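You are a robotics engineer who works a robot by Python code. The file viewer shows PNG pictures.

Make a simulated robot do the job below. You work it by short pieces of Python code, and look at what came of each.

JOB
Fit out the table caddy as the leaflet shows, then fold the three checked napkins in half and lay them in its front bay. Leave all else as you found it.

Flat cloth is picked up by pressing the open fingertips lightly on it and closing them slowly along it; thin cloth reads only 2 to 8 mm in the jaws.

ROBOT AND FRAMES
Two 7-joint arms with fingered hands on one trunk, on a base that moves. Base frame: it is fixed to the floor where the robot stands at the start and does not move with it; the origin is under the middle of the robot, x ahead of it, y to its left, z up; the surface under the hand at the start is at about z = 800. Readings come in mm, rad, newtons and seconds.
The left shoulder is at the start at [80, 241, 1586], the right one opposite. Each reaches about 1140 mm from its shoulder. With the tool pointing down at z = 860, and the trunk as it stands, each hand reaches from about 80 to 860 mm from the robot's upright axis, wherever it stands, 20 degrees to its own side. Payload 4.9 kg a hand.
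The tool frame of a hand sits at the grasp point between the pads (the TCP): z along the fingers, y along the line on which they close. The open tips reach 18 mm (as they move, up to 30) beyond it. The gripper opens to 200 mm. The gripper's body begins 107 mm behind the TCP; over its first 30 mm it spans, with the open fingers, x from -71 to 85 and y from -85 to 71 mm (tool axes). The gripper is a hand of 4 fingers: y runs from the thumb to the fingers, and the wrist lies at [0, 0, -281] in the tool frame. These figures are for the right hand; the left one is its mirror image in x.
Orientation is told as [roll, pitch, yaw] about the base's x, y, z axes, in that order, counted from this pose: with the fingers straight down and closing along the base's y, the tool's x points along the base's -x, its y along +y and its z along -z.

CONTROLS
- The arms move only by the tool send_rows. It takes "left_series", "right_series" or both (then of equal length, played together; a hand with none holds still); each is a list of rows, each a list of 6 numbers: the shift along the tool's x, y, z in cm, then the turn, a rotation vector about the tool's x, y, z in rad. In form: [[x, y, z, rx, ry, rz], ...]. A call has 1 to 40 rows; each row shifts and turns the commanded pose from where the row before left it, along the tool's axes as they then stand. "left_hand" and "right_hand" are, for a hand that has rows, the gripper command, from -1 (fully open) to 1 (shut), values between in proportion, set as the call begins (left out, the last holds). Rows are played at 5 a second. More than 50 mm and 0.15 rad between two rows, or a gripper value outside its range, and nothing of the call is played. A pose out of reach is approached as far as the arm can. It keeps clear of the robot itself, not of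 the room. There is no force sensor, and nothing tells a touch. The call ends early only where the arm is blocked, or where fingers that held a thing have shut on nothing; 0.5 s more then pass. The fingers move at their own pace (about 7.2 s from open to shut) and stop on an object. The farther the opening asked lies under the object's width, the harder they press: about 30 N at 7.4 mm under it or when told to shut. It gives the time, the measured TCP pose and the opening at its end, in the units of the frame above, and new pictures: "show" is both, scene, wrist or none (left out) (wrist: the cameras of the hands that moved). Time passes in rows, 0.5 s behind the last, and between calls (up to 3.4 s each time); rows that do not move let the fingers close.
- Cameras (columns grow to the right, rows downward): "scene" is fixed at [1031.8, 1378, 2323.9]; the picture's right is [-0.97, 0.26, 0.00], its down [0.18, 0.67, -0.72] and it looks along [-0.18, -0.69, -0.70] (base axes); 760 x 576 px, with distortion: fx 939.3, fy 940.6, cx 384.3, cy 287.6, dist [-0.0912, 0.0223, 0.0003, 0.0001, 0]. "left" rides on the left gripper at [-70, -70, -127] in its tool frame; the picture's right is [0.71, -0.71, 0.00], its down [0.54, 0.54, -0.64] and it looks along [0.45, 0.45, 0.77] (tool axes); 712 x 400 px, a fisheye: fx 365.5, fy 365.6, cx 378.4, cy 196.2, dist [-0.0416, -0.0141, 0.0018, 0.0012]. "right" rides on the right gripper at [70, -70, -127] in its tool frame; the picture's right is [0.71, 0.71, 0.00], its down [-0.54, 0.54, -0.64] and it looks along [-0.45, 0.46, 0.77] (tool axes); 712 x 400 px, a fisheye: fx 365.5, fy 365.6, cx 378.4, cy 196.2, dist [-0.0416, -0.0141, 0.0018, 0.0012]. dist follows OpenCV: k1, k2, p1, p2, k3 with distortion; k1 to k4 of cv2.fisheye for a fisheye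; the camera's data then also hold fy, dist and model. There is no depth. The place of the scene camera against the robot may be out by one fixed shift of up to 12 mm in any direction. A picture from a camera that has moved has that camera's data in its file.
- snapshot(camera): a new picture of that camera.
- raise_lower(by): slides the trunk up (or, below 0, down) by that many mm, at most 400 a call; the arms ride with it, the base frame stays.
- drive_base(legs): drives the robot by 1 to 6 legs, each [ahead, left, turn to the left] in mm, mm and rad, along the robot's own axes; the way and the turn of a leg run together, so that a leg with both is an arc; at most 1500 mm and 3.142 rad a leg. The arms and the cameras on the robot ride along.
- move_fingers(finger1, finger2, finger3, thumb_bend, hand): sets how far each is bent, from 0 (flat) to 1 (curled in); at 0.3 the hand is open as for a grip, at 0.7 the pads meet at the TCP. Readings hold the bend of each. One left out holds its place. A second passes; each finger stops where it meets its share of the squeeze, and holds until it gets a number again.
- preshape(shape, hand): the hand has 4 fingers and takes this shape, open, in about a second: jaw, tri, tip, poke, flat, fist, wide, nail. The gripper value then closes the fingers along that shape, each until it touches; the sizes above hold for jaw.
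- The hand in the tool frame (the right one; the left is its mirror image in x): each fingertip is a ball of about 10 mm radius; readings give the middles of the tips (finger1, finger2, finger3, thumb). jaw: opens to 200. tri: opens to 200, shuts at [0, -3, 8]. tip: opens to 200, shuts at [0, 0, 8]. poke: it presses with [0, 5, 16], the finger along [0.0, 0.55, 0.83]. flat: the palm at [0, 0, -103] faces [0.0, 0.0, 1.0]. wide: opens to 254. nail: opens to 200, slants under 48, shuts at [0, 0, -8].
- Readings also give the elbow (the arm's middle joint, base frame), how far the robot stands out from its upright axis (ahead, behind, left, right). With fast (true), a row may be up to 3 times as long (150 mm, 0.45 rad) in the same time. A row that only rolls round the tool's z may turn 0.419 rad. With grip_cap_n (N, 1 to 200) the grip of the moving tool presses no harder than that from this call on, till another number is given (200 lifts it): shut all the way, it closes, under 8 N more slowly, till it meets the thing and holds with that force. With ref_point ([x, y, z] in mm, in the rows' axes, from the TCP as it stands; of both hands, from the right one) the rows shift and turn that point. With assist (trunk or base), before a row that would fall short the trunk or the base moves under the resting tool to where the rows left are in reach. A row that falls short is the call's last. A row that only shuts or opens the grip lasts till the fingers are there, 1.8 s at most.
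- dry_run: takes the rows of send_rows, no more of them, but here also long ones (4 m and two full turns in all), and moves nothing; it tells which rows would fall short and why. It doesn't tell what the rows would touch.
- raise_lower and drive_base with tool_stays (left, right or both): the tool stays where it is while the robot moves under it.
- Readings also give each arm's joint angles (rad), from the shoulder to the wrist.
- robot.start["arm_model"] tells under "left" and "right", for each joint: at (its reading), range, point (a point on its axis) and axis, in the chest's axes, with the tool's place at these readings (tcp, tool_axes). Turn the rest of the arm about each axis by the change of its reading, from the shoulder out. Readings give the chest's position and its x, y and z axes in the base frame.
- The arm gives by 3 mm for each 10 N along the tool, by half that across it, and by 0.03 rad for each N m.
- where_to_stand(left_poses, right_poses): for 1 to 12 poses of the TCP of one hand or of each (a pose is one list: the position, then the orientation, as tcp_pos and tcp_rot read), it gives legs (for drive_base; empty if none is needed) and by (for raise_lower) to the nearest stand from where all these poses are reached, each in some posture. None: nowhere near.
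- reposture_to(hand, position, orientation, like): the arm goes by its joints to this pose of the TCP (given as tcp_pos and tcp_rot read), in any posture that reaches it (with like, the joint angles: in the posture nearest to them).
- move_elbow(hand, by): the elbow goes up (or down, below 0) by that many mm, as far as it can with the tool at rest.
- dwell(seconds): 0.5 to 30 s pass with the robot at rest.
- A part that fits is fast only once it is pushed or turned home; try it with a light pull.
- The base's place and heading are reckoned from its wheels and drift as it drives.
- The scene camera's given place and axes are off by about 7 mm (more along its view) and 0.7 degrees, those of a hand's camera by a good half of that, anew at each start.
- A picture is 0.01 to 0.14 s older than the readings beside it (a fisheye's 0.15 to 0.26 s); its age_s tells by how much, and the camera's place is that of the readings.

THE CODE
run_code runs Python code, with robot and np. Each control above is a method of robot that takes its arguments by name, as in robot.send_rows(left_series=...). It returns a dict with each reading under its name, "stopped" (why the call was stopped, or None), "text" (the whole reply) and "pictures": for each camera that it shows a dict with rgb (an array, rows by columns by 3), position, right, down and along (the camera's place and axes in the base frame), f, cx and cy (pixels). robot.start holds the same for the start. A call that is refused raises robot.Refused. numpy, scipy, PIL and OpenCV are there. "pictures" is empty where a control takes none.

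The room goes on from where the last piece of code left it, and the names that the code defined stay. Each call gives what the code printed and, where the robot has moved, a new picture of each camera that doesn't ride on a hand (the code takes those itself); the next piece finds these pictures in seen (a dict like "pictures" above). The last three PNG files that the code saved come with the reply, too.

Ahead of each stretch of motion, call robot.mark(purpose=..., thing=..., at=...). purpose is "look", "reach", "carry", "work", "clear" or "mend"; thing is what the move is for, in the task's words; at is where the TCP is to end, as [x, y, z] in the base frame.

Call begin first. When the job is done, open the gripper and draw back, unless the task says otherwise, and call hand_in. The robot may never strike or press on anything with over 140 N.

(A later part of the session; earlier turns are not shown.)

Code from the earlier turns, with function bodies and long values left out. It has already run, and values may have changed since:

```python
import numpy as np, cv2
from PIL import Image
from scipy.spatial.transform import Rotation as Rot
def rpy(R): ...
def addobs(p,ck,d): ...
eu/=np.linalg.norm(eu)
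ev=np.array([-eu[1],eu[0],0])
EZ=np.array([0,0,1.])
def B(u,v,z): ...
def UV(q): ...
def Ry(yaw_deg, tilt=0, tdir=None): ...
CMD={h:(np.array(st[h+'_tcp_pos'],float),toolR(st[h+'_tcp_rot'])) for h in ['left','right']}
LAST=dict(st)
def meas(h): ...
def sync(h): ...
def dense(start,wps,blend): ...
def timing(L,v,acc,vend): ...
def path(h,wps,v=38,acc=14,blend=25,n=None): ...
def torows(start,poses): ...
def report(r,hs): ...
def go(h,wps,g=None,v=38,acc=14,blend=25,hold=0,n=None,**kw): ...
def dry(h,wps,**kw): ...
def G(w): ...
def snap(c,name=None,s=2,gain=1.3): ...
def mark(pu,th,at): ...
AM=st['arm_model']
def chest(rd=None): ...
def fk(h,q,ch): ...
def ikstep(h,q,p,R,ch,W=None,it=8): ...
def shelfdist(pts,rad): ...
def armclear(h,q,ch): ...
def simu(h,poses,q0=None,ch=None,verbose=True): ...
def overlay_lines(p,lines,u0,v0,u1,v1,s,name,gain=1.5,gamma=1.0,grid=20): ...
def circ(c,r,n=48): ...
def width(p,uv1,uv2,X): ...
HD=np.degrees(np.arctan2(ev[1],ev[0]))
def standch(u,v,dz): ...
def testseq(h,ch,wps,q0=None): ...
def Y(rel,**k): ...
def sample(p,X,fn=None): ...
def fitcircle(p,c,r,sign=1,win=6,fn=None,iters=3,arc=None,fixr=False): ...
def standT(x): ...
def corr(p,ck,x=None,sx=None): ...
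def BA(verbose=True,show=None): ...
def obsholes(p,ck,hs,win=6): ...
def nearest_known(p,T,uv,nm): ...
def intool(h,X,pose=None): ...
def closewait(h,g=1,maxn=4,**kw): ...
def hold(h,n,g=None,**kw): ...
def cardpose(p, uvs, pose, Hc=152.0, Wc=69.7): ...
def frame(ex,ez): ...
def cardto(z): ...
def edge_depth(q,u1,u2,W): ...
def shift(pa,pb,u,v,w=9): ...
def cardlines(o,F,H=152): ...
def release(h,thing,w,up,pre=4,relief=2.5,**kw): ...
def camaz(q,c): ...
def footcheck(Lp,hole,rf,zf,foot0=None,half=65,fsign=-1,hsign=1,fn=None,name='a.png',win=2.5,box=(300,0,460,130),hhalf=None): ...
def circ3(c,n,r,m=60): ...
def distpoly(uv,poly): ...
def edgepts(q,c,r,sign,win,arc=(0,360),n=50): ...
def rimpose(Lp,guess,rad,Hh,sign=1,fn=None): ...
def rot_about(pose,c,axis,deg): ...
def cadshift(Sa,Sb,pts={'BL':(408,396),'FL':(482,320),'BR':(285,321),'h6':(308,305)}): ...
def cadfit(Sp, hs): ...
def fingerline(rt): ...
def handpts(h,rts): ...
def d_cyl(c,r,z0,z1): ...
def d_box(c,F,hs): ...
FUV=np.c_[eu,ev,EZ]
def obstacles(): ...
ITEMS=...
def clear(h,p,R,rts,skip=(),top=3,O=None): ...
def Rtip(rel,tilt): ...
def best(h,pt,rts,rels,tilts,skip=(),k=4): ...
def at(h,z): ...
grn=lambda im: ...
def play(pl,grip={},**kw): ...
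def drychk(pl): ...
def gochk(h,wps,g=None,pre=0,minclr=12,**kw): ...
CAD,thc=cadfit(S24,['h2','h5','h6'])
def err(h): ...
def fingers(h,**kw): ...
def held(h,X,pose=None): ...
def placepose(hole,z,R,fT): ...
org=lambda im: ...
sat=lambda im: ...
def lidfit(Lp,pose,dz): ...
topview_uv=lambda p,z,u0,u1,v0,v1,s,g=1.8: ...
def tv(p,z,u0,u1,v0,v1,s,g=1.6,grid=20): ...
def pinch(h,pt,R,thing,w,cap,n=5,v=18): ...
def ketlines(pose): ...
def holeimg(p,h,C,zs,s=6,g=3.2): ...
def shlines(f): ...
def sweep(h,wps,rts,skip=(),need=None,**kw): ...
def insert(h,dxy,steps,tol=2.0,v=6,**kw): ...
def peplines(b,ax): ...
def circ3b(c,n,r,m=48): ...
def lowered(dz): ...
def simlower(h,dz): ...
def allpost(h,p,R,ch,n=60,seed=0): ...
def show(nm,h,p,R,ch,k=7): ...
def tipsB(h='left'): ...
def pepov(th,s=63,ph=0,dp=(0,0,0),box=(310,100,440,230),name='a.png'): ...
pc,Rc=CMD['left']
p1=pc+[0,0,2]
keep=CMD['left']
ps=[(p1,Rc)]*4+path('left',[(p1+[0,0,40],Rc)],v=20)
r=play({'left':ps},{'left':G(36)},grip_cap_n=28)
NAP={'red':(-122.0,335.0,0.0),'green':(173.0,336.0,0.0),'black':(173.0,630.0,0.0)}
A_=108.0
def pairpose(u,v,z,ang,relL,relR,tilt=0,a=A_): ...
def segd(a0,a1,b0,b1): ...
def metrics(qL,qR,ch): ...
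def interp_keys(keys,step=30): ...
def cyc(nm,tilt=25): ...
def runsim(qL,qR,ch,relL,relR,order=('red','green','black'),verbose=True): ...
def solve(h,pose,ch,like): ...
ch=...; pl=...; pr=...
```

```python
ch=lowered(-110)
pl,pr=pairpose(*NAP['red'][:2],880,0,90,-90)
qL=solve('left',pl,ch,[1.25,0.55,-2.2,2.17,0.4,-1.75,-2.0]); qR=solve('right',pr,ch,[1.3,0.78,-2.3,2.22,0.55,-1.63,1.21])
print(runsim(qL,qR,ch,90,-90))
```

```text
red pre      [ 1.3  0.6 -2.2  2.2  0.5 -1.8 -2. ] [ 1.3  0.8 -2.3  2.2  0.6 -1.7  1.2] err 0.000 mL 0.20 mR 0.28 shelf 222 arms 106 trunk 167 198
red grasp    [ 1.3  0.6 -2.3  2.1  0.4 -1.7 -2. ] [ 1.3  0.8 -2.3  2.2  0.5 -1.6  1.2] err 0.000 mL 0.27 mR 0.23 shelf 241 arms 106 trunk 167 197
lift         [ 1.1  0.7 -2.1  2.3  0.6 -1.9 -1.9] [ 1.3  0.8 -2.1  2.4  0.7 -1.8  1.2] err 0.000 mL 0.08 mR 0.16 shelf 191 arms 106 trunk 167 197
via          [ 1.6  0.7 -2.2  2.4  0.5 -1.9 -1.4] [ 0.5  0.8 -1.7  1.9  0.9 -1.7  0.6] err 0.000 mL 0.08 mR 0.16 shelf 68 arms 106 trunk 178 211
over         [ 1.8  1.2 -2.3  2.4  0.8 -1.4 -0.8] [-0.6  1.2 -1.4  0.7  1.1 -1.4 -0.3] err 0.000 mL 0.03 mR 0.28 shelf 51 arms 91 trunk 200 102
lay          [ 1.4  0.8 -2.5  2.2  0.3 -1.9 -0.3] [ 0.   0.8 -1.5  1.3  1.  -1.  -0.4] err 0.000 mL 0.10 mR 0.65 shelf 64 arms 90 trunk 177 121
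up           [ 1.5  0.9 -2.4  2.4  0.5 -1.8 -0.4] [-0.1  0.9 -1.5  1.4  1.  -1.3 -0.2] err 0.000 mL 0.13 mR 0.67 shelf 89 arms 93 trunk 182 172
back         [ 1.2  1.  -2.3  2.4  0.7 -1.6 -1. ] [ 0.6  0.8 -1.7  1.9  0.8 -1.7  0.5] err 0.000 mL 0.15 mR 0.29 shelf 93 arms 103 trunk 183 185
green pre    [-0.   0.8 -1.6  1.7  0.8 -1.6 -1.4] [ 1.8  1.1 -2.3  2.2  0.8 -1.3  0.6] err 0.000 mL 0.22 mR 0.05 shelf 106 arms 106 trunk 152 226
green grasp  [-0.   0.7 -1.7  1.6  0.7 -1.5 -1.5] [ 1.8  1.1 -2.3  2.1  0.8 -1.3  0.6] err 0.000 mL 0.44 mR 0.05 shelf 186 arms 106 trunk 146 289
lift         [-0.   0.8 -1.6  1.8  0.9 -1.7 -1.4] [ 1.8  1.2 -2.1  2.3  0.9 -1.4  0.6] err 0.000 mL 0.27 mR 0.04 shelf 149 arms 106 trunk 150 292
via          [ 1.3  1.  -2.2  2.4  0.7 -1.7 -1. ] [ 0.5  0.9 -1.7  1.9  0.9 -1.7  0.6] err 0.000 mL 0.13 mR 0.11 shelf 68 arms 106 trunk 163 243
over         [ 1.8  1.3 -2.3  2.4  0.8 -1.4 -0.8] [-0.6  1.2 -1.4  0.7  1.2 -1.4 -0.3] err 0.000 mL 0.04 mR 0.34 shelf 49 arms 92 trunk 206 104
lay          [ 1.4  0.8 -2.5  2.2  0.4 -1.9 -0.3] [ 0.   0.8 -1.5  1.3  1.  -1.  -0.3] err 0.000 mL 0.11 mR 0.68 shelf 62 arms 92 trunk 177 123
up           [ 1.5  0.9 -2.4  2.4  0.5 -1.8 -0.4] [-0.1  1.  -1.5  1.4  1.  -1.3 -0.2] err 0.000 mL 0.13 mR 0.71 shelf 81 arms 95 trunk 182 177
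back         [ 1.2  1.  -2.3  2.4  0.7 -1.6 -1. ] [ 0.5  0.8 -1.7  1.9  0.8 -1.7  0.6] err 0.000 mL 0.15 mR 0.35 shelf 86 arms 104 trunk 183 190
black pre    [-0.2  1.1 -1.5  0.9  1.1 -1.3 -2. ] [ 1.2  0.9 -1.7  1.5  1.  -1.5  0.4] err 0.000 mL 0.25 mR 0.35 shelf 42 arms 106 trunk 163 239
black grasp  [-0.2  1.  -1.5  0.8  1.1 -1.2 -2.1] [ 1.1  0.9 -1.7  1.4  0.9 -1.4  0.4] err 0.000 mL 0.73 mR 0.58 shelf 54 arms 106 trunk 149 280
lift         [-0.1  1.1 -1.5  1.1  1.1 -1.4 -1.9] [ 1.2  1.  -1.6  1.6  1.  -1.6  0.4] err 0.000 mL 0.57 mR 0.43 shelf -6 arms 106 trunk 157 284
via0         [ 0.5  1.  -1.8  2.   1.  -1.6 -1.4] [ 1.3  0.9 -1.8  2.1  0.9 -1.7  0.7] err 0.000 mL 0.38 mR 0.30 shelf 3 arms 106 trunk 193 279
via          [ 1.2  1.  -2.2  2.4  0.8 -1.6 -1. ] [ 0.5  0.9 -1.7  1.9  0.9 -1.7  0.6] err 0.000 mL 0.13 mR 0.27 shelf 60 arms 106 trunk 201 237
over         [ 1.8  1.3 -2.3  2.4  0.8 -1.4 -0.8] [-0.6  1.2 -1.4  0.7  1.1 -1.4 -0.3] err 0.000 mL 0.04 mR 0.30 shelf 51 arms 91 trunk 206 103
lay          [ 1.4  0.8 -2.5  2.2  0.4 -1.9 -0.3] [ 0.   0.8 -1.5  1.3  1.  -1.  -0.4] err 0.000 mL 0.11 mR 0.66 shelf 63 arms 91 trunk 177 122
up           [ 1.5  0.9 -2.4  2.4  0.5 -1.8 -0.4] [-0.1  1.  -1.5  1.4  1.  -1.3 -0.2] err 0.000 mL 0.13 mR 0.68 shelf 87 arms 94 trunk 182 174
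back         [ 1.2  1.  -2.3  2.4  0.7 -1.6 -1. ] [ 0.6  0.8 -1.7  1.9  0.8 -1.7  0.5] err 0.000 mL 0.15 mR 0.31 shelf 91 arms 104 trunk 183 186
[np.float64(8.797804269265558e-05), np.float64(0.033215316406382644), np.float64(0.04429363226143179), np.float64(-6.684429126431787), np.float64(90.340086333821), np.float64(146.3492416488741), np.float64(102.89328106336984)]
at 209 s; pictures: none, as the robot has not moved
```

```python
import time
def cyc(nm,tilt=25):
    u,v,a=NAP[nm]
    ks=[(nm+' pre',(u,v,850,a,0)),(nm+' grasp',(u,v,818,a,0))]
    if nm=='black': ks+=[('lift',(u-10,v-50,890,a,0)),('via0',(60,470,935,10,0))]
    else: ks+=[('lift',(u-15,v+15,935,a+5,0))]
    ks+=[('via',(-270,410,935,45,0)),('over',(-552,398,930,93,0)),('lay',(-440,404,828,93,tilt)),('up',(-420,400,875,93,10)),('back',(-250,400,880,45,0))]
    return ks
def stand(u,v,hd,dz):
    C=Rot.from_euler('z',HD+hd,degrees=True).as_matrix(); return B(u,v,1586+dz)+C@[6,-6,0],C
print(UV(stand(-154,-25,0,-130)[0]),UV(chest()[0]),UV(np.r_[LAST['robot x, y, heading'][:2],0]))
AX=[None]
def metrics(qL,qR,ch):
    l=fk('left',qL,ch)[2]; r_=fk('right',qR,ch)[2]
    aa=min(segd(l[i],l[j],r_[k],r_[m]) for i,j in((1,3),(3,5)) for k,m in((1,3),(3,5)))-110
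    ax0=ch[0]*[1,1,0]+[0,0,600]-ch[1][:,0]*6; ax1=ax0+[0,0,ch[0][2]-750]
    tr=[min(segd(x[1]*.4+x[3]*.6,x[3],ax0,ax1),segd(x[3],x[5],ax0,ax1))-188 for x in (l,r_)]
    return aa,tr[0],tr[1]
def trial(u,v,hd,dz,verbose=False):
    ch=stand(u,v,hd,dz); pl,pr=pairpose(*NAP['red'][:2],880,0,90,-90)
    qL=solve('left',pl,ch,[1.0,0.55,-2.0,2.1,0.4,-1.75,-2.0]); qR=solve('right',pr,ch,[1.3,0.78,-2.2,2.22,0.55,-1.63,1.21])
    return runsim(qL,qR,ch,90,-90,verbose=verbose)
t0=time.time()
for st in [(-154,-25,0,-130),(-154,-25,10,-130),(-154,-50,10,-180),(-100,-50,15,-130),(-100,-50,15,-180),(-100,-75,20,-200),(-60,-50,20,-160),(-154,-60,0,-180),(-120,-60,8,-170)]:
    print(st,np.round(trial(*st),2),round(time.time()-t0))
```

```text
[-148.  -19. 1456.] [-148.48488141  -18.52835645 1455.7       ] [-153.67766338  -24.65412297    0.        ]
(-154, -25, 0, -130) [  0.     0.03   0.05  43.29  90.88 158.46 103.62] 1
(-154, -25, 10, -130) [  0.     0.03   0.03 -21.89  97.83 106.27 151.9 ] 1
(-154, -50, 10, -180) [  0.     0.03   0.04 -12.3   96.7  117.24 162.32] 2
(-100, -50, 15, -130) [  0.     0.03   0.03 -17.11  96.07  90.37 144.19] 3
(-100, -50, 15, -180) [  0.     0.03   0.07 -35.49  99.58 122.3  159.3 ] 4
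(-100, -75, 20, -200) [  0.01   0.03   0.05 -33.91 100.47  65.98 186.68] 4
(-60, -50, 20, -160) [  0.01   0.03   0.04 -49.13  97.49 103.97 155.51] 5
(-154, -60, 0, -180) [  0.     0.03   0.07  47.01  87.64 173.04 113.57] 6
(-120, -60, 8, -170) [  0.     0.03   0.06  28.94  91.45 142.26 131.29] 7
at 209 s; pictures: none, as the robot has not moved
```

```python
ch=chest(); q0=np.array(LAST['left_joint angles'])
def jl(qa,qb,n=11):
    for s in np.linspace(0,1,n):
        q=qa+(qb-qa)*s; t,Rt,pts,_=fk('left',q,ch); print('  ',round(s,1),UV(t).round(),'z',UV(Rt[:,2]).round(2),'wr',UV(pts[5]).round(),'elb',UV(pts[3]).round(),round(armclear('left',q,ch)))
pl,pr=pairpose(*NAP['red'][:2],900,0,90,-90)
qo=solve('left',pl,ch,[1.1,0.55,-2.1,2.17,0.4,-1.75,-2.0]); print(qo.round(2)); jl(q0,qo)
def swivel(h,q,pose,ch,dq3):
    # walk along the self-motion
    out=[q]; prev=None
    for k in range(abs(dq3)):
        t,Rt,pts,axs=fk(h,q,ch); J=np.r_[np.cross(axs,(t-pts)/1000).T,axs.T]; n=np.linalg.svd(J)[2][-1]
        n=n*np.sign(n[2])*np.sign(dq3) if prev is None else n*np.sign(n@prev); prev=n
        q,e=ikstep(h,q+0.08*n,*pose,ch); out.append(q)
    return out
for q in swivel('left',q0,meas('left'),ch,-60)[::5]: print(q.round(2),UV(fk('left',q,ch)[2][3]).round())
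```

```text
[ 1.2   0.59 -2.12  2.31  0.53 -1.92 -1.95]
   0.0 [-620.  546.  925.] z [-0.   -0.01 -1.  ] wr [-619.  549. 1205.] elb [-244.  373. 1175.] 80
   0.1 [-702.  633. 1068.] z [-0.21  0.24 -0.95] wr [-642.  566. 1334.] elb [-299.  394. 1176.] 32
   0.2 [-732.  692. 1209.] z [-0.38  0.43 -0.82] wr [-626.  570. 1439.] elb [-353.  404. 1176.] 28
   0.3 [-708.  733. 1320.] z [-0.46  0.59 -0.67] wr [-580.  569. 1508.] elb [-402.  402. 1172.] 30
   0.4 [-642.  763. 1378.] z [-0.45  0.7  -0.56] wr [-515.  567. 1534.] elb [-448.  392. 1165.] 31
   0.5 [-554.  778. 1373.] z [-0.39  0.76 -0.52] wr [-446.  564. 1519.] elb [-488.  372. 1154.] 31
   0.6 [-463.  769. 1309.] z [-0.29  0.77 -0.57] wr [-382.  553. 1469.] elb [-523.  344. 1139.] 28
   0.7 [-382.  724. 1203.] z [-0.19  0.7  -0.69] wr [-329.  527. 1396.] elb [-552.  309. 1123.] 17
   0.8 [-316.  635. 1080.] z [-0.1   0.54 -0.83] wr [-288.  482. 1315.] elb [-574.  267. 1105.] 31
   0.9 [-267.  501.  971.] z [-0.04  0.3  -0.95] wr [-256.  417. 1239.] elb [-589.  220. 1088.] 108
   1.0 [-230.  335.  900.] z [ 0. -0. -1.] wr [-230.  335. 1181.] elb [-595.  169. 1073.] 207
[-0.56  0.89  1.58  1.8  -0.92 -1.71 -0.38] [-244.  373. 1175.]
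[-0.53  0.7   1.39  1.79 -0.73 -1.86 -0.23] [-280.  329. 1118.]
[-0.44  0.53  1.17  1.79 -0.54 -1.97 -0.07] [-324.  289. 1079.]
[-0.37  0.47  1.04  1.79 -0.45 -2.01  0.01] [-345.  273. 1066.]
[-0.37  0.47  1.04  1.79 -0.45 -2.01  0.01] [-345.  273. 1066.]
[-0.37  0.47  1.04  1.79 -0.45 -2.01  0.01] [-345.  273. 1066.]
[-0.37  0.47  1.04  1.79 -0.45 -2.01  0.01] [-345.  273. 1066.]
[-0.37  0.47  1.04  1.79 -0.45 -2.01  0.01] [-345.  273. 1066.]
[-0.37  0.47  1.04  1.79 -0.45 -2.01  0.01] [-345.  273. 1066.]
[-0.37  0.47  1.04  1.79 -0.45 -2.01  0.01] [-345.  273. 1066.]
[-0.37  0.47  1.04  1.79 -0.45 -2.01  0.01] [-345.  273. 1066.]
[-0.37  0.47  1.04  1.79 -0.45 -2.01  0.01] [-345.  273. 1066.]
[-0.37  0.47  1.04  1.79 -0.45 -2.01  0.01] [-345.  273. 1066.]
at 209 s; pictures: none, as the robot has not moved
```

```python
def jlcheck(qa,qb,h='left',rts=[28]*4,n=21):
    O=obstacles(); ta=fk(h,qa,ch)[0]; tb=fk(h,qb,ch)[0]; dev=0; cm=(1e9,); sh=1e9; zmin=1e9
    for s in np.linspace(0,1,n):
        q=qa+(qb-qa)*s; t,Rt,pts,_=fk(h,q,ch); d=(tb-ta)/max(1e-6,np.linalg.norm(tb-ta)); x=t-ta
        dev=max(dev,np.linalg.norm(x-d*np.clip(x@d,0,np.linalg.norm(tb-ta)))); cm=min(cm,clear(h,t,Rt,rts,(),1,O)[0]); sh=min(sh,armclear(h,q,ch)); zmin=min(zmin,t[2])
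    return round(dev),cm,round(sh),round(zmin)
plr=(B(-230,337,880),Y(90)); qo=solve('left',plr,ch,[1.1,0.55,-2.1,2.17,0.4,-1.75,-2.0]); print('end',qo.round(2))
for P0 in [(-520,500,925),(-470,450,915)]:
  ps=path('left',[(B(*P0),Y(-20))]); qa=simu('left',ps,verbose=False)[-1][0]; print(P0,qa.round(2))
  for P1,t1 in [((-370,430,890),12),((-350,400,890),12),((-330,380,890),12)]:
    R1=Rot.from_rotvec(eu*np.radians(t1)).as_matrix()@Y(35)
    for like in ([0,0.25,0,2.0,0,-1.8,-0.8],[0.3,0.3,-0.6,2.0,0.1,-1.8,-0.9]):
        qb=solve('left',(B(*P1),R1),ch,like); print('  ',P1,qb.round(2),UV(fk('left',qb,ch)[2][3]).round(),jlcheck(qa,qb),jlcheck(qb,qo))
```

```text
end [ 1.21  0.6  -2.16  2.27  0.52 -1.87 -1.95]
(-520, 500, 925) [-0.86  0.97  1.79  2.02 -0.94 -1.66  0.01]
   (-370, 430, 890) [-0.25 -0.25  0.15  2.29  0.02 -1.84  2.29] [-414.  -12. 1013.] (208, (43.0, 'shelf', 'wrist'), 43, 890) (263, (46.9, 'frontwall', 'f2'), 96, 880)
   (-370, 430, 890) [ 0.58  1.16 -0.81  2.27  0.7  -1.7  -0.9 ] [-599.  422. 1304.] (371, (24.5, 'shelf', 'cam'), 17, 925) (127, (-25.0, 'shelf', 'palm'), 44, 880)
   (-350, 400, 890) [-0.08 -0.31 -0.05  2.35 -0.04 -1.82  2.29] [-396.  -44. 1018.] (233, (49.6, 'pepdome', 'f2'), 52, 890) (254, (50.8, 'frontwall', 'f2'), 113, 880)
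   (-350, 400, 890) [ 0.3   0.88 -0.6   2.    0.38 -2.01 -0.9 ] [-479.  411. 1197.] (262, (-12.0, 'shelf', 'f1'), 0, 925) (82, (-35.0, 'shelf', 'wrist'), -5, 880)
   (-330, 380, 890) [ 0.05 -0.36 -0.22  2.38 -0.11 -1.81  2.28] [-374.  -66. 1024.] (251, (49.6, 'pepdome', 'f2'), 57, 890) (248, (59.4, 'frontwall', 'f2'), 124, 880)
   (-330, 380, 890) [ 0.3   0.88 -0.6   2.    0.38 -2.01 -0.9 ] [-479.  410. 1197.] (262, (-12.0, 'shelf', 'f1'), 0, 925) (82, (-35.0, 'shelf', 'wrist'), -5, 880)
(-470, 450, 915) [-1.05  0.99  1.93  2.16 -0.9  -1.63  0.02]
   (-370, 430, 890) [-0.25 -0.25  0.15  2.29  0.02 -1.84  2.29] [-414.  -12. 1013.] (269, (46.9, 'frontwall', 'f2'), 49, 890) (263, (46.9, 'frontwall', 'f2'), 96, 880)
   (-370, 430, 890) [ 0.58  1.16 -0.81  2.27  0.7  -1.7  -0.9 ] [-599.  422. 1304.] (346, (-13.8, 'shelf', 'cam'), 26, 915) (127, (-25.0, 'shelf', 'palm'), 44, 880)
   (-350, 400, 890) [-0.08 -0.31 -0.05  2.35 -0.04 -1.82  2.29] [-396.  -44. 1018.] (291, (50.8, 'frontwall', 'f2'), 58, 890) (254, (50.8, 'frontwall', 'f2'), 113, 880)
   (-350, 400, 890) [ 0.3   0.88 -0.6   2.    0.38 -2.01 -0.9 ] [-479.  411. 1197.] (236, (-22.0, 'shelf', 'cam'), 12, 915) (82, (-35.0, 'shelf', 'wrist'), -5, 880)
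   (-330, 380, 890) [ 0.05 -0.36 -0.22  2.38 -0.11 -1.81  2.28] [-374.  -66. 1024.] (308, (58.8, 'nozzle', 'f3'), 63, 890) (248, (59.4, 'frontwall', 'f2'), 124, 880)
   (-330, 380, 890) [ 0.3   0.88 -0.6   2.    0.38 -2.01 -0.9 ] [-479.  410. 1197.] (236, (-22.0, 'shelf', 'cam'), 12, 915) (82, (-35.0, 'shelf', 'wrist'), -5, 880)
at 209 s; pictures: none, as the robot has not moved
```

```python
Rr=snap('right','r.png'); S=snap('scene'); qr=corr(Rr,'right'); qs=corr(S,'scene')
a=tv(qs,801,-300,700,140,860,1.5,1.7,50); Image.fromarray(a).save('a.png')
b=tv(qr,801,-100,700,140,860,1.5,1.4,50); Image.fromarray(b).save('b.png')
```

```text
at 209 s; pictures: r.png, a.png, b.png
```

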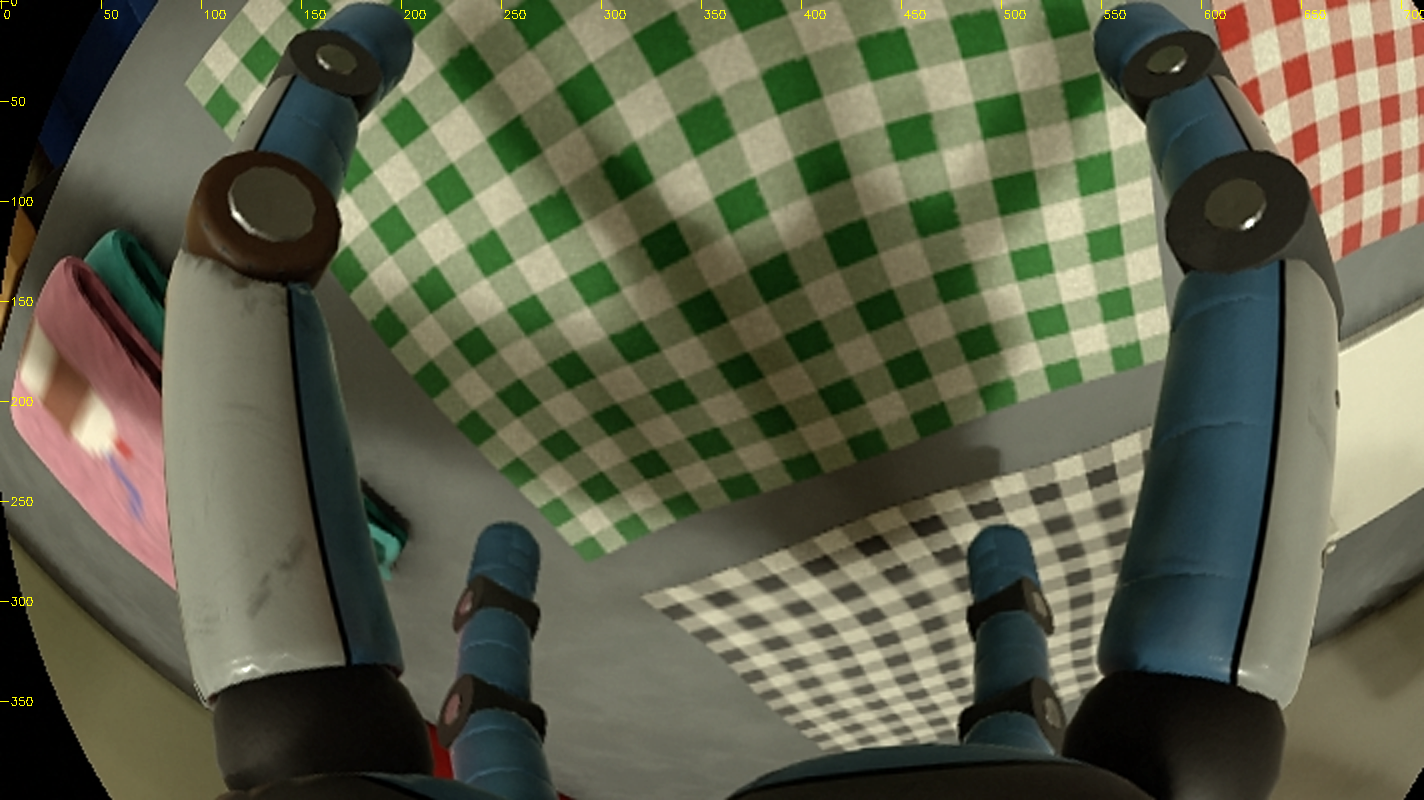

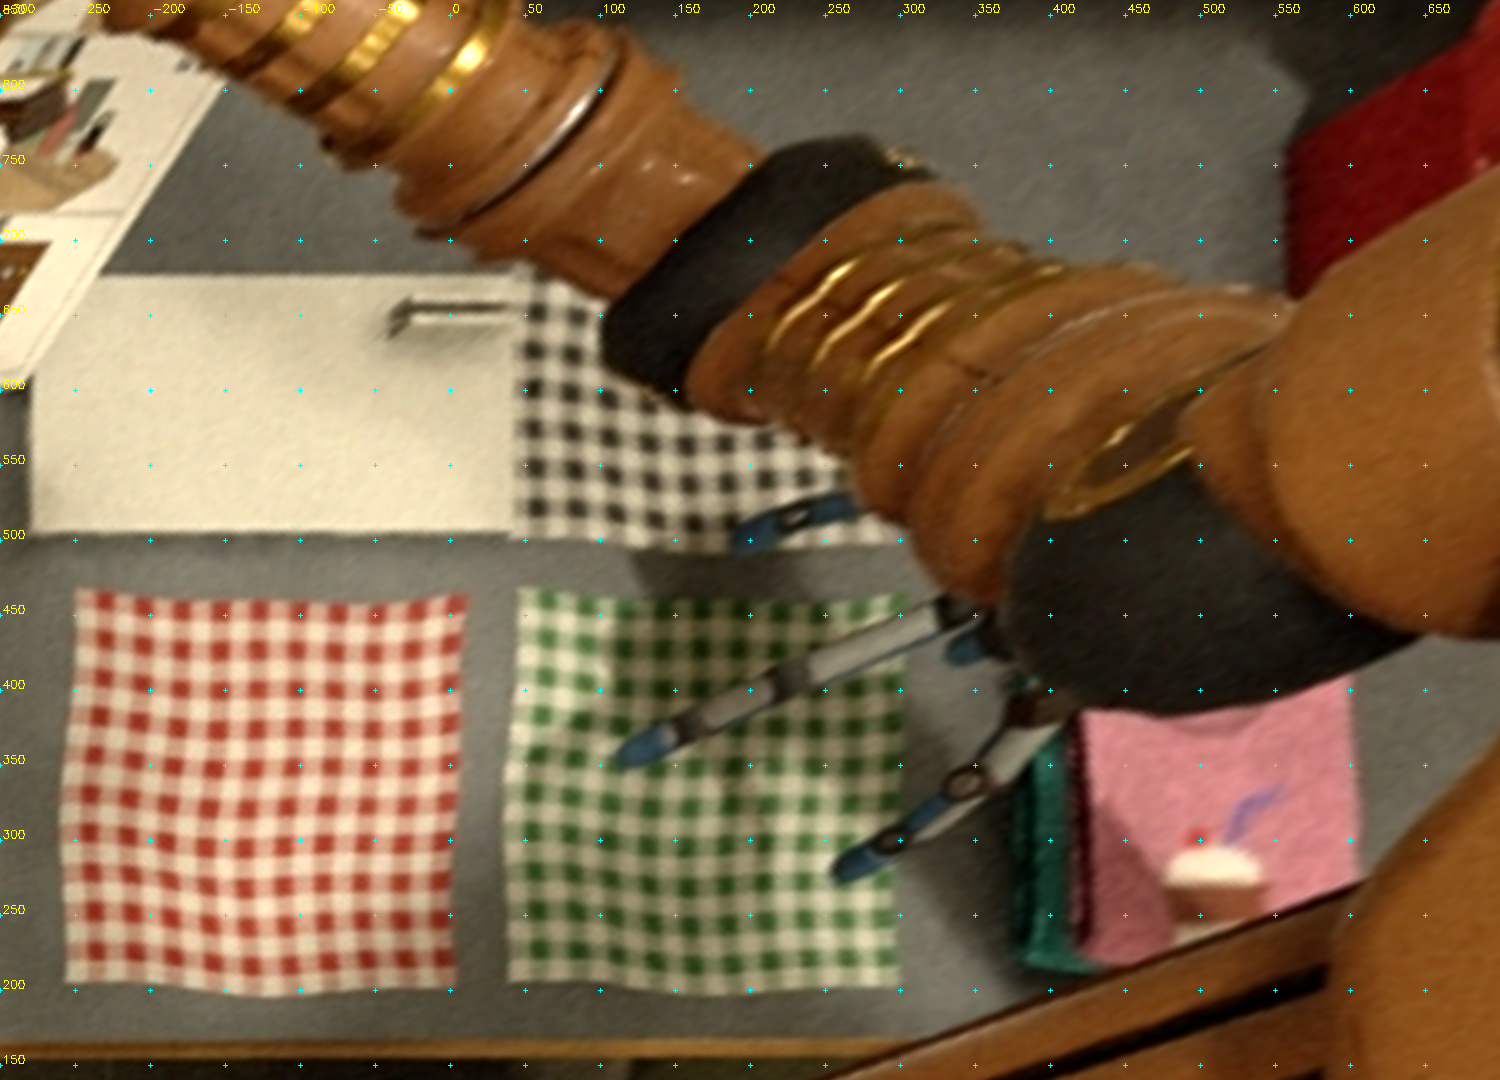

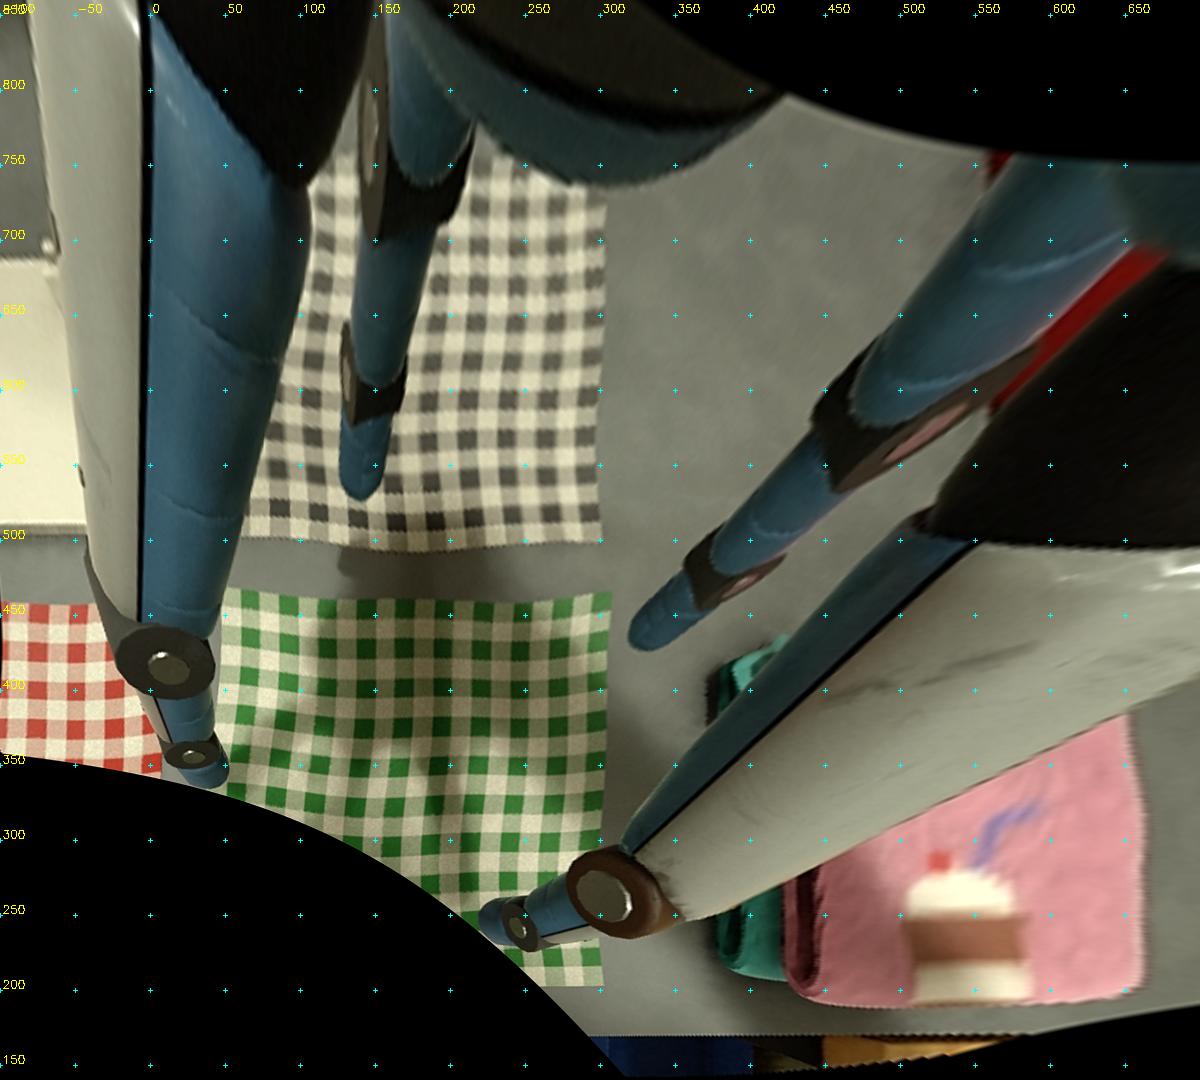

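```python
ch=chest(); RELL,RELR=135,-45
def dvec(ang): return np.cos(np.radians(ang))*eu+np.sin(np.radians(ang))*ev
def hp(h,M,ang,r,roll=0,lean=5):
    # M: midpoint of the two inner fingertips (ball centres); ang: direction left->right; r: tip radius
    d=dvec(ang); din=d if h=='left' else -d
    R=Rot.from_rotvec(np.cross(EZ,din)*np.radians(lean)).as_matrix()@Y((RELL if h=='left' else RELR)+ang)
    R=Rot.from_rotvec(d*np.radians(roll)).as_matrix()@R
    dt=np.array([1,1,0.])*np.sign((R.T@din))*0.5*r; dt[2]=8
    return (np.array(M)-R@dt,R)
def pair(u,v,z,ang,roll=0,r=13.5,a=103,lean=5):
    c=B(u,v,z); d=dvec(ang); return hp('left',c-d*a,ang,r,roll,lean),hp('right',c+d*a,ang,r,roll,lean)
pl,pr=pair(173,627,850,90,r=53,a=105)
for p,R in (pl,pr): print(UV(p).round(1),UV(-R[:,2]).round(2))
wl=[(B(-540,520,935),Y(-55)),(B(-250,520,915),Y(-90)),(B(0,510,885),Y(-120)),pl]
psl=path('left',wl,blend=50); ol=simu('left',psl,verbose=False)
for (p,R),o in list(zip(psl,ol))[::2]+[(psl[-1],ol[-1])]: print(UV(p).round(),o[0].round(2),round(o[1],3),o[2].round(),round(o[3]))
wr=[(B(180,560,875),Y(-10)),pr]; psr=path('right',wr,blend=50); or_=simu('right',psr,verbose=False)
for (p,R),o in list(zip(psr,or_))[::3]+[(psr[-1],or_[-1])]: print(UV(p).round(),o[0].round(2),round(o[1],3),o[2].round(),round(o[3]))
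for q in swivel('left',ol[-1][0],pl,ch,-70)[::5]: print(q.round(2),UV(fk('left',q,ch)[2][3]).round(),round(armclear('left',q,ch)),np.round(metrics(q,or_[-1][0],ch)))
```

```text
[173.  485.4 861.2] [0.   0.09 1.  ]
[173.  768.6 861.2] [-0.   -0.09  1.  ]
[-614.  548.  924.] [-0.57  0.89  1.58  1.8  -0.92 -1.71 -0.39] 0.0 [-241.  372. 1175.] 78
[-564.  530.  931.] [-0.72  0.86  1.63  1.92 -0.89 -1.75 -0.48] 0.0 [-200.  337. 1163.] 75
[-490.  520.  932.] [-0.93  0.84  1.68  2.   -0.86 -1.78 -0.54] 0.0 [-151.  287. 1155.] 57
[-416.  520.  926.] [-1.11  0.84  1.71  2.02 -0.85 -1.77 -0.55] 0.0 [-114.  240. 1154.] 55
[-341.  520.  921.] [-1.27  0.85  1.72  2.01 -0.85 -1.75 -0.55] 0.0 [ -87.  196. 1156.] 60
[-267.  520.  916.] [-1.39  0.86  1.71  1.97 -0.86 -1.72 -0.54] 0.0 [ -68.  157. 1160.] 65
[-193.  518.  908.] [-1.49  0.87  1.68  1.9  -0.87 -1.69 -0.53] 0.0 [ -56.  127. 1165.] 73
[-119.  515.  899.] [-1.55  0.88  1.64  1.8  -0.88 -1.66 -0.52] 0.0 [ -48.  106. 1170.] 83
[-45. 512. 890.] [-1.58  0.9   1.58  1.67 -0.9  -1.62 -0.52] 0.0 [ -42.   97. 1176.] 92
[ 29. 506. 881.] [-1.57  0.92  1.52  1.5  -0.92 -1.58 -0.5 ] 0.0 [ -33.  101. 1187.] 102
[102. 496. 871.] [-1.52  0.96  1.47  1.3  -0.94 -1.55 -0.45] 0.0 [ -24.  118. 1204.] 111
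[154. 488. 864.] [-1.46  1.    1.42  1.11 -0.97 -1.51 -0.41] 0.0 [ -18.  140. 1220.] 119
[173. 485. 861.] [-1.43  1.02  1.41  1.03 -0.98 -1.5  -0.39] 0.0 [ -17.  151. 1226.] 121
[173. 485. 861.] [-1.43  1.02  1.41  1.03 -0.98 -1.5  -0.39] 0.0 [ -17.  151. 1226.] 121
[167. 363. 867.] [ 1.72  0.92 -2.2   2.27  0.69 -1.6   0.43] 0.0 [ 432.   43. 1163.] 203
[171. 422. 869.] [ 1.53  0.96 -2.07  2.16  0.8  -1.56  0.14] 0.0 [ 444.  110. 1182.] 158
[176. 495. 872.] [ 1.33  1.04 -1.96  1.99  0.93 -1.48 -0.24] 0.0 [ 448.  188. 1215.] 115
[179. 571. 874.] [ 1.15  1.12 -1.9   1.8   1.04 -1.39 -0.66] 0.0 [ 436.  258. 1249.] 89
[177. 656. 869.] [ 0.98  1.18 -1.86  1.57  1.12 -1.29 -1.11] 0.0 [ 405.  323. 1272.] 59
[174. 736. 863.] [ 0.81  1.2  -1.82  1.31  1.21 -1.19 -1.58] 0.0 [ 362.  375. 1286.] 30
[173. 769. 861.] [ 0.74  1.21 -1.8   1.19  1.25 -1.16 -1.79] 0.0 [ 339.  394. 1288.] 21
[173. 769. 861.] [ 0.74  1.21 -1.8   1.19  1.25 -1.16 -1.79] 0.0 [ 339.  394. 1288.] 21
[-1.43  1.02  1.41  1.03 -0.98 -1.5  -0.39] [ -17.  151. 1226.] 121 [ 16. -49. 296.]
[-1.39  0.89  1.14  1.03 -0.75 -1.6  -0.3 ] [ -45.  160. 1189.] 122 [ 16. -41. 296.]
[-1.3   0.79  0.86  1.03 -0.53 -1.68 -0.2 ] [ -74.  177. 1162.] 122 [ 16. -24. 296.]
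[-1.18  0.72  0.58  1.03 -0.31 -1.72 -0.09] [-102.  199. 1144.] 122 [ 16.  -6. 296.]
[-1.04  0.68  0.28  1.03 -0.11 -1.75  0.02] [-128.  224. 1134.] 122 [ 16.  13. 296.]
[-0.89  0.67 -0.01  1.03  0.08 -1.75  0.12] [-151.  251. 1131.] 122 [ 16.  33. 296.]
[-0.74  0.68 -0.31  1.03  0.27 -1.73  0.23] [-172.  279. 1134.] 122 [ 16.  54. 296.]
[-0.6   0.73 -0.61  1.03  0.47 -1.69  0.33] [-190.  310. 1145.] 122 [ 16.  76. 296.]
[-0.49  0.8  -0.89  1.03  0.68 -1.63  0.43] [-206.  342. 1164.] 122 [ 16.  97. 296.]
[-0.4   0.91 -1.17  1.03  0.9  -1.54  0.52] [-215.  374. 1193.] 118 [ 16. 116. 296.]
[-0.36  1.03 -1.44  1.03  1.13 -1.42  0.59] [-218.  403. 1231.] 99 [ 16. 132. 296.]
[-0.36  1.17 -1.69  1.03  1.36 -1.28  0.64] [-210.  424. 1276.] 69 [ 16. 144. 296.]
[-0.4   1.3  -1.93  1.03  1.61 -1.13  0.65] [-193.  435. 1322.] 49 [ 16. 151. 296.]
[-0.46  1.42 -2.17  1.03  1.86 -0.99  0.63] [-168.  434. 1364.] 42 [ 16. 151. 296.]
[-0.54  1.51 -2.4   1.03  2.13 -0.87  0.56] [-140.  423. 1399.] 43 [ 16. 147. 296.]
at 209 s; pictures: none, as the robot has not moved
```

```python
RELL,RELR=100,45
def hp(h,M,ang,r,roll=0,lean=None):
    d=dvec(ang); din=d if h=='left' else -d
    lean=(1.0 if h=='left' else 5) if lean is None else lean
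    R=Rot.from_rotvec(np.cross(EZ,din)*np.radians(lean)).as_matrix()@Y((RELL if h=='left' else RELR)+ang)
    R=Rot.from_rotvec(d*np.radians(roll)).as_matrix()@R
    dt=np.zeros(3) if h=='left' else np.array([1,1,0.])*np.sign((R.T@din))*0.5*r
    dt[2]=8
    return (np.array(M)-R@dt,R)
def pair(u,v,z,ang,roll=0,r=13.5,a=104):
    c=B(u,v,z); d=dvec(ang); return hp('left',c-d*a,ang,r,roll),hp('right',c+d*a,ang,r,roll)
def cyc(nm,tilt=22):
    u,v,a=NAP[nm]
    ks=[(nm+' pre',(u,v,845,a,0)),(nm+' grasp',(u,v,810,a,0))]
    if nm=='black': ks+=[('lift',(u,v-25,900,a,0)),('lift2',(u-20,v-90,925,a,0)),('via0',(40,450,928,15,0))]
    else: ks+=[('lift',(u-10,v+15,925,a+3,0))]
    ks+=[('via',(-270,410,928,48,0)),('over',(-552,398,922,93,0)),('lay',(-440,404,820,93,tilt)),('up',(-420,400,870,93,10)),('back',(-250,400,875,45,0))]
    return ks
def runsim(qL,qR,ch,order=('black','green','red'),verbose=True):
    keys=[('s',(*NAP[order[0]][:2],860,0,0))]+sum([cyc(n) for n in order],[]); lim=np.array(AM['left']['range']); rows=[]
    for nm,k in interp_keys(keys):
        pl,pr=pair(*k)
        qL,eL=ikstep('left',qL,*pl,ch); qR,eR=ikstep('right',qR,*pr,ch)
        mL=np.minimum(qL-lim[:,0],lim[:,1]-qL); mR=np.minimum(qR-lim[:,0],lim[:,1]-qR)
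        rows.append((nm,qL,qR,max(eL,eR),mL.min(),mR.min(),armclear('left',qL,ch),armclear('right',qR,ch),*metrics(qL,qR,ch)))
    if verbose:
        i=0
        while i<len(rows):
            j=i
            while j+1<len(rows) and rows[j+1][0]==rows[i][0]: j+=1
            g=rows[i:j+1]; print('%-12s'%g[0][0],g[-1][1].round(1),g[-1][2].round(1),'err %.3f mL %.2f mR %.2f shelf %d %d arms %d trunk %d %d'%(max(x[3] for x in g),*[min(x[k] for x in g) for k in range(4,11)])); i=j+1
    return [max(x[3] for x in rows)]+[min(x[k] for x in rows) for k in range(4,11)]
pl,pr=pair(173,630,860,0,r=50)
for RELR in (45,-45):
  pl,pr=pair(173,630,860,0,r=50)
  psr=path('right',[pr]); qR=simu('right',psr,verbose=False)[-1][0]; print('right',RELR,qR.round(2))
  for like in ([-0.67,0.7,0,0.92,0,-1.62,-2.4],[-0.5,0.72,-0.4,0.92,0.3,-1.6,-2.2],[-0.35,0.8,-0.8,0.92,0.5,-1.55,-2.1],[-0.22,0.92,-1.19,0.92,0.85,-1.44,-1.9]):
    qL=solve('left',pl,ch,like); print(qL.round(2),np.round(runsim(qL,qR,ch,verbose=False),2))
```

```text
right 45 [ 1.09  1.32 -2.    1.54  1.23 -1.2  -1.76]
[-0.69  0.72  0.01  0.96 -0.02 -1.69 -2.29] [   0.14    0.      0.12   43.68    9.13  -22.17 -145.35  121.3 ]
[-0.49  0.74 -0.41  0.96  0.26 -1.67 -2.15] [  0.     0.03   0.12  43.68   9.13  71.54  85.39 121.3 ]
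[-0.35  0.81 -0.77  0.96  0.52 -1.62 -2.02] [  0.     0.03   0.12  43.68   9.13  71.54 117.39 121.3 ]
[-0.22  0.95 -1.19  0.96  0.85 -1.5  -1.88] [  0.     0.03   0.12  43.68   9.13  71.54 140.16 121.3 ]
right -45 [ 1.17  1.08 -1.74  1.54  1.   -1.45 -0.32]
[-0.69  0.72  0.01  0.96 -0.02 -1.69 -2.29] [   0.14    0.      0.08   43.68   43.88  -22.19 -145.35  111.94]
[-0.49  0.74 -0.41  0.96  0.26 -1.67 -2.15] [  0.     0.03   0.08  43.68  43.88  70.44  85.39 111.94]
[-0.35  0.81 -0.77  0.96  0.52 -1.62 -2.02] [  0.     0.03   0.08  43.68  43.88  70.44 117.39 111.94]
[-0.22  0.95 -1.19  0.96  0.85 -1.5  -1.88] [  0.     0.03   0.08  43.68  43.88  70.44 140.16 111.94]
at 209 s; pictures: none, as the robot has not moved
```

```python
RELR=-45; pl,pr=pair(173,630,860,0,r=50); qR=simu('right',path('right',[pr]),verbose=False)[-1][0]
keep=CMD['left']
for A,relA in [((-450,455,875),-45),((-400,450,870),-45),((-250,470,865),-45),((-150,520,865),-45),((-100,520,865),-90)]:
    CMD['left']=keep
    wa=[(B(-540,500,925),Y(-43)),(B(*A),Y(relA))]; ps=path('left',wa,blend=40); qa=simu('left',ps,verbose=False)[-1][0]
    sw=swivel('left',qa,ps[-1],ch,-70); zs=[fk('left',q,ch)[2][3][2] for q in sw]; i=0
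    while i+1<len(zs) and zs[i+1]<zs[i]-1e-3: i+=1
    qb=sw[i]; CMD['left']=ps[-1]
    ua=A[0]; wb=[(B(ua+(60-ua)*.45,A[1]+10,872),Y(relA-45)),(B(ua+(60-ua)*.8,560,870),Y(-190)),pl]
    o=simu('left',path('left',wb,blend=40),qb,verbose=False); qe=o[-1][0]
    print(A,'arrive',qa.round(2),'bottom',qb.round(2),UV(fk('left',qb,ch)[2][3]).round(),'end',qe.round(2),o[-1][2].round(),round(max(x[1] for x in o),3),'trunk',round(min(metrics(x[0],qR,ch)[1] for x in o)))
    print('     ',np.round(runsim(qe,qR,ch,verbose=False),2))
CMD['left']=keep
```

```text
(-450, 455, 875) arrive [-1.15  0.89  1.96  2.09 -0.8  -1.63 -0.28] bottom [-1.59  0.23  1.88  2.09 -0.24 -2.01  0.37] [-301.   93. 1018.] end [-0.59  0.72 -0.2   0.96  0.12 -1.69 -2.22] [-204.  322. 1147.] 0.035 trunk -11
      [  0.     0.03   0.08  43.68  43.88  70.44  70.94 111.94]
(-400, 450, 870) arrive [-1.26  0.93  2.01  2.1  -0.81 -1.58 -0.2 ] bottom [-1.87  0.2   2.02  2.1  -0.2  -2.01  0.53] [-310.   70. 1014.] end [-0.58  0.72 -0.22  0.96  0.13 -1.69 -2.21] [-206.  324. 1147.] 0.03 trunk -17
      [  0.     0.03   0.08  43.68  43.88  70.44  72.36 111.94]
(-250, 470, 865) arrive [-1.47  1.04  1.99  1.99 -0.92 -1.46  0.1 ] bottom [-0.61  0.01  0.28  1.99 -0.   -2.01  1.11] [-374.   99. 1009.] end [-0.54  0.73 -0.31  0.96  0.2  -1.68 -2.18] [-214.  331. 1149.] 0.033 trunk 50
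      [  0.     0.03   0.08  43.68  43.88  70.44  76.75 111.94]
(-150, 520, 865) arrive [-1.46  1.08  1.87  1.77 -1.02 -1.41  0.34] bottom [-0.49  0.19  0.01  1.77 -0.   -1.97  1.26] [-332.  167. 1025.] end [-0.38  0.79 -0.67  0.96  0.45 -1.64 -2.06] [-242.  362. 1164.] 0.0 trunk 66
      [  0.     0.03   0.08  43.68  43.88  70.44 110.59 111.94]
(-100, 520, 865) arrive [-1.53  0.95  1.72  1.7  -0.93 -1.52 -0.24] bottom [-0.58  0.25  0.02  1.7  -0.   -1.95  0.55] [-310.  181. 1032.] end [-0.44  0.76 -0.52  0.96  0.34 -1.66 -2.11] [-231.  349. 1156.] 0.0 trunk 61
      [  0.     0.03   0.08  43.68  43.88  70.44  96.07 111.94]
at 209 s; pictures: none, as the robot has not moved
```

```python
wa=[(B(-540,505,925),Y(-43)),(B(-330,505,890),Y(-45)),(B(-150,520,865),Y(-45))]
sweep('left',wa,[28]*4,need=10,blend=40)
mark('reach','black napkin',pl[0])
r=gochk('left',wa,blend=40)
Lmid=snap('left')
r=robot.move_elbow(hand='left',by=-260); report(r,['left']); print(r['text'][:200])
```

```text
sweep min ((17.0, 'pepdome', 'f3'), [-598.0, 538.0, 923.0])
sim rows 17 clr 74 err 0.0
left t 212.3 uvz [-149.3  519.7  867. ] rpy [  0.2  -0.2 -99.8] err [ 0.7 -0.3  2. ] 0.26 w 36.6 bend [0.63, 0.63, 0.63, 0.63] elbow [  -8.  137. 1237.] q [-1.47  1.09  1.88  1.79 -1.02 -1.4   0.33]
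left t 216.7 uvz [-149.3  519.2  866.7] rpy [  0.1  -0.4 -99.9] err [ 0.7 -0.8  1.7] 0.47 w 36.6 bend [0.63, 0.63, 0.63, 0.63] elbow [-319.  156. 1025.] q [-0.71  0.19  0.25  1.79 -0.05 -1.96  1.22]
time: 216.7
left_tcp_pos: [421.8, -337.5, 866.7]
left_tcp_rot: [0.002, -0.007, -1.744]
left_grip_width: 36.6
left_shape: jaw
left_bend: [0.63, 0.63, 0.63, 0.63]
left_fingertips: [[-27.3, -0.1, 8.0], [
at 217 s; pictures: scene
```

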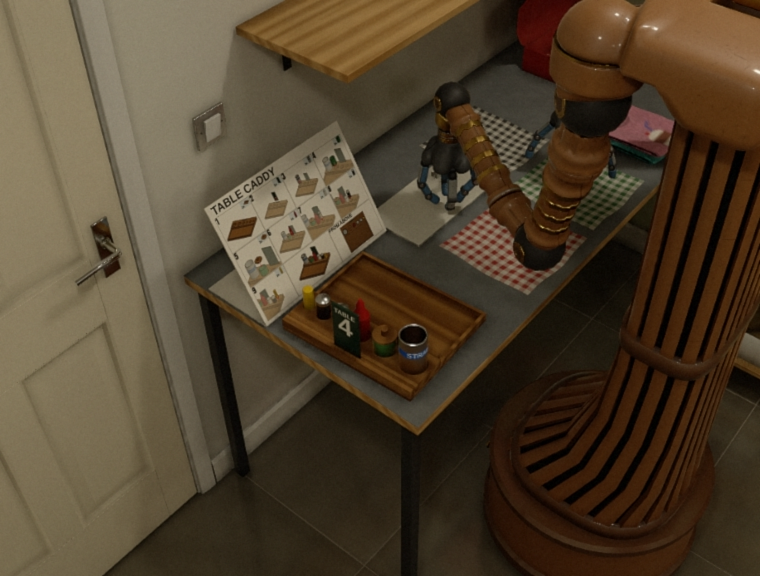

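```python
r=robot.preshape(shape='tip',hand='left'); report(r,['left']); print(r['left_fingertips'])
_ob=obstacles
def obstacles():
    O=_ob(); O['shirts']=d_box(B(493,320,828),FUV,[118,115,28]); O['mat']=d_box(B(-122.5,584.5,803),FUV,[160.5,83.5,3]); return O
def handhand(pl,pr,rl,rr):
    a,ra,na=handpts('left',rl); b,rb,nb=handpts('right',rr); X=a@pl[1].T+pl[0]; Z=b@pr[1].T+pr[0]
    D=np.linalg.norm(X[:,None]-Z[None],axis=2)-ra[:,None]-rb[None]; i,j=np.unravel_index(D.argmin(),D.shape); return round(float(D[i,j]),1),na[i],nb[j]
def check2(pls,rl,rr,skip=(),verbose=True):
    n=max(len(x) for x in pls.values()); P2={h:list(pls.get(h,[CMD[h]]))+[pls.get(h,[CMD[h]])[-1]]*(n-len(pls.get(h,[0]))) for h in ('left','right')}
    O=obstacles(); ch=chest(); out={}
    for h,rt in (('left',rl),('right',rr)):
        out[h]=min((clear(h,p,R,rt,skip,1,O)[0],i) for i,(p,R) in enumerate(P2[h]))
    hh=min((handhand(a,b,rl,rr),i) for i,(a,b) in enumerate(zip(P2['left'],P2['right'])))
    oL=simu('left',P2['left'],verbose=False); oR=simu('right',P2['right'],verbose=False)
    m=np.array([metrics(a[0],b[0],ch) for a,b in zip(oL,oR)]).min(0)
    print('rows',n,out,'hands',hh,'\n shelf',round(min(x[3] for x in oL)),round(min(x[3] for x in oR)),'ikerr',round(max(x[1] for x in oL+oR),3),'arms/trunk',m.round(),'\n end',oL[-1][0].round(2),oR[-1][0].round(2))
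    return P2
pl,pr=pair(173,630,848,0,r=50,a=105)
wb=[(B(-60,535,872),Y(-100)),(B(15,580,868),Y(-185)),pl]
P2=check2({'left':path('left',wb,blend=40,v=40),'right':path('right',[(B(230,500,868),Y(-60)),pr],n=26,blend=40)},[None,75,None,75],[80]*4)
d=robot.dry_run(**{h+'_series':torows(CMD[h],x) for h,x in P2.items()}); print(d['text'])
```

```text
left t 217.6 uvz [-149.3  519.1  866.8] rpy [  0.1  -0.4 -99.9] err [ 0.7 -0.9  1.8] 0.47 w 191.2 bend [0.0, 0.31, 0.11, 0.32] elbow [-319.  156. 1025.] q [-0.71  0.19  0.25  1.79 -0.05 -1.96  1.22]
[[-139.6, 0.1, -7.2], [0.8, 107.7, 8.3], [135.8, 0.5, -3.8], [0.1, -109.9, 8.3]]
rows 30 {'left': ((25.1, 'holder', 'th'), 22), 'right': ((35.7, 'table', 'f1'), 25)} hands ((31.9, 'f3', 'f2'), 27) 
 shelf 105 90 ikerr 0.0 arms/trunk [105.  55. 262.] 
 end [-0.48  0.74 -0.44  0.94  0.28 -1.64 -2.14] [ 1.16  1.07 -1.75  1.51  0.99 -1.43 -0.32]
every row is in reach
left fingertips at the last pose, as now bent (base frame): [[407.0, -453.0, 871.0], [230.0, -477.0, 850.0], [210.0, -652.0, 863.0], [386.0, -632.0, 851.0]]
right fingertips at the last pose, as now bent (base frame): [[126.0, -586.0, 845.0], [216.0, -712.0, 845.0], [90.0, -801.0, 859.0], [0.0, -675.0, 858.0]]
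at 218 s; pictures: scene
```

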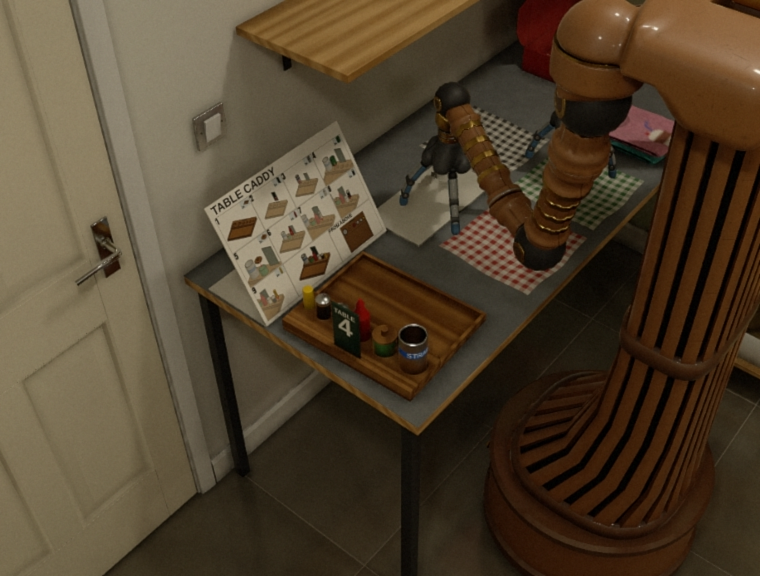

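```python
pl,pr=pair(173,630,848,0,r=55,a=105)
P2={'left':path('left',[(B(-60,535,872),Y(-100)),(B(15,580,868),Y(-185)),pl],blend=40,v=40),'right':path('right',[(B(230,500,868),Y(-60)),pr],n=28,blend=40)}
mark('reach','black napkin',pl[0])
r=play(P2,{'left':G(60),'right':G(90)},grip_cap_n=30); print(r['left_fingertips'],r['right_fingertips'])
```

```text
left t 224.9 uvz [ 68.9 629.7 858.3] rpy [-0.2 -1.  45.5] err [ 0.8 -0.3  2.3] 0.2 w 60.4 bend [0.0, 0.58, 0.0, 0.58] elbow [-231.  340. 1149.] q [-0.46  0.73 -0.48  0.98  0.3  -1.66 -2.12]
right t 224.9 uvz [316.2 629.  859.8] rpy [ -3.4  -3.7 -99.7] err [ 0.1 -1.   0.4] 0.26 w 88.8 bend [0.52, 0.52, 0.52, 0.52] elbow [ 443.  255. 1259.] q [ 1.17  1.13 -1.82  1.54  1.04 -1.37 -0.28]
[[-142.6, 0.2, -10.7], [0.4, 39.2, 7.9], [145.9, -0.1, -13.6], [-0.8, -39.6, 8.2]] [[54.3, 0.5, 7.8], [0.0, 55.2, 7.9], [-54.7, 0.1, 8.4], [0.2, -54.2, 7.3]]
at 225 s; pictures: scene
```

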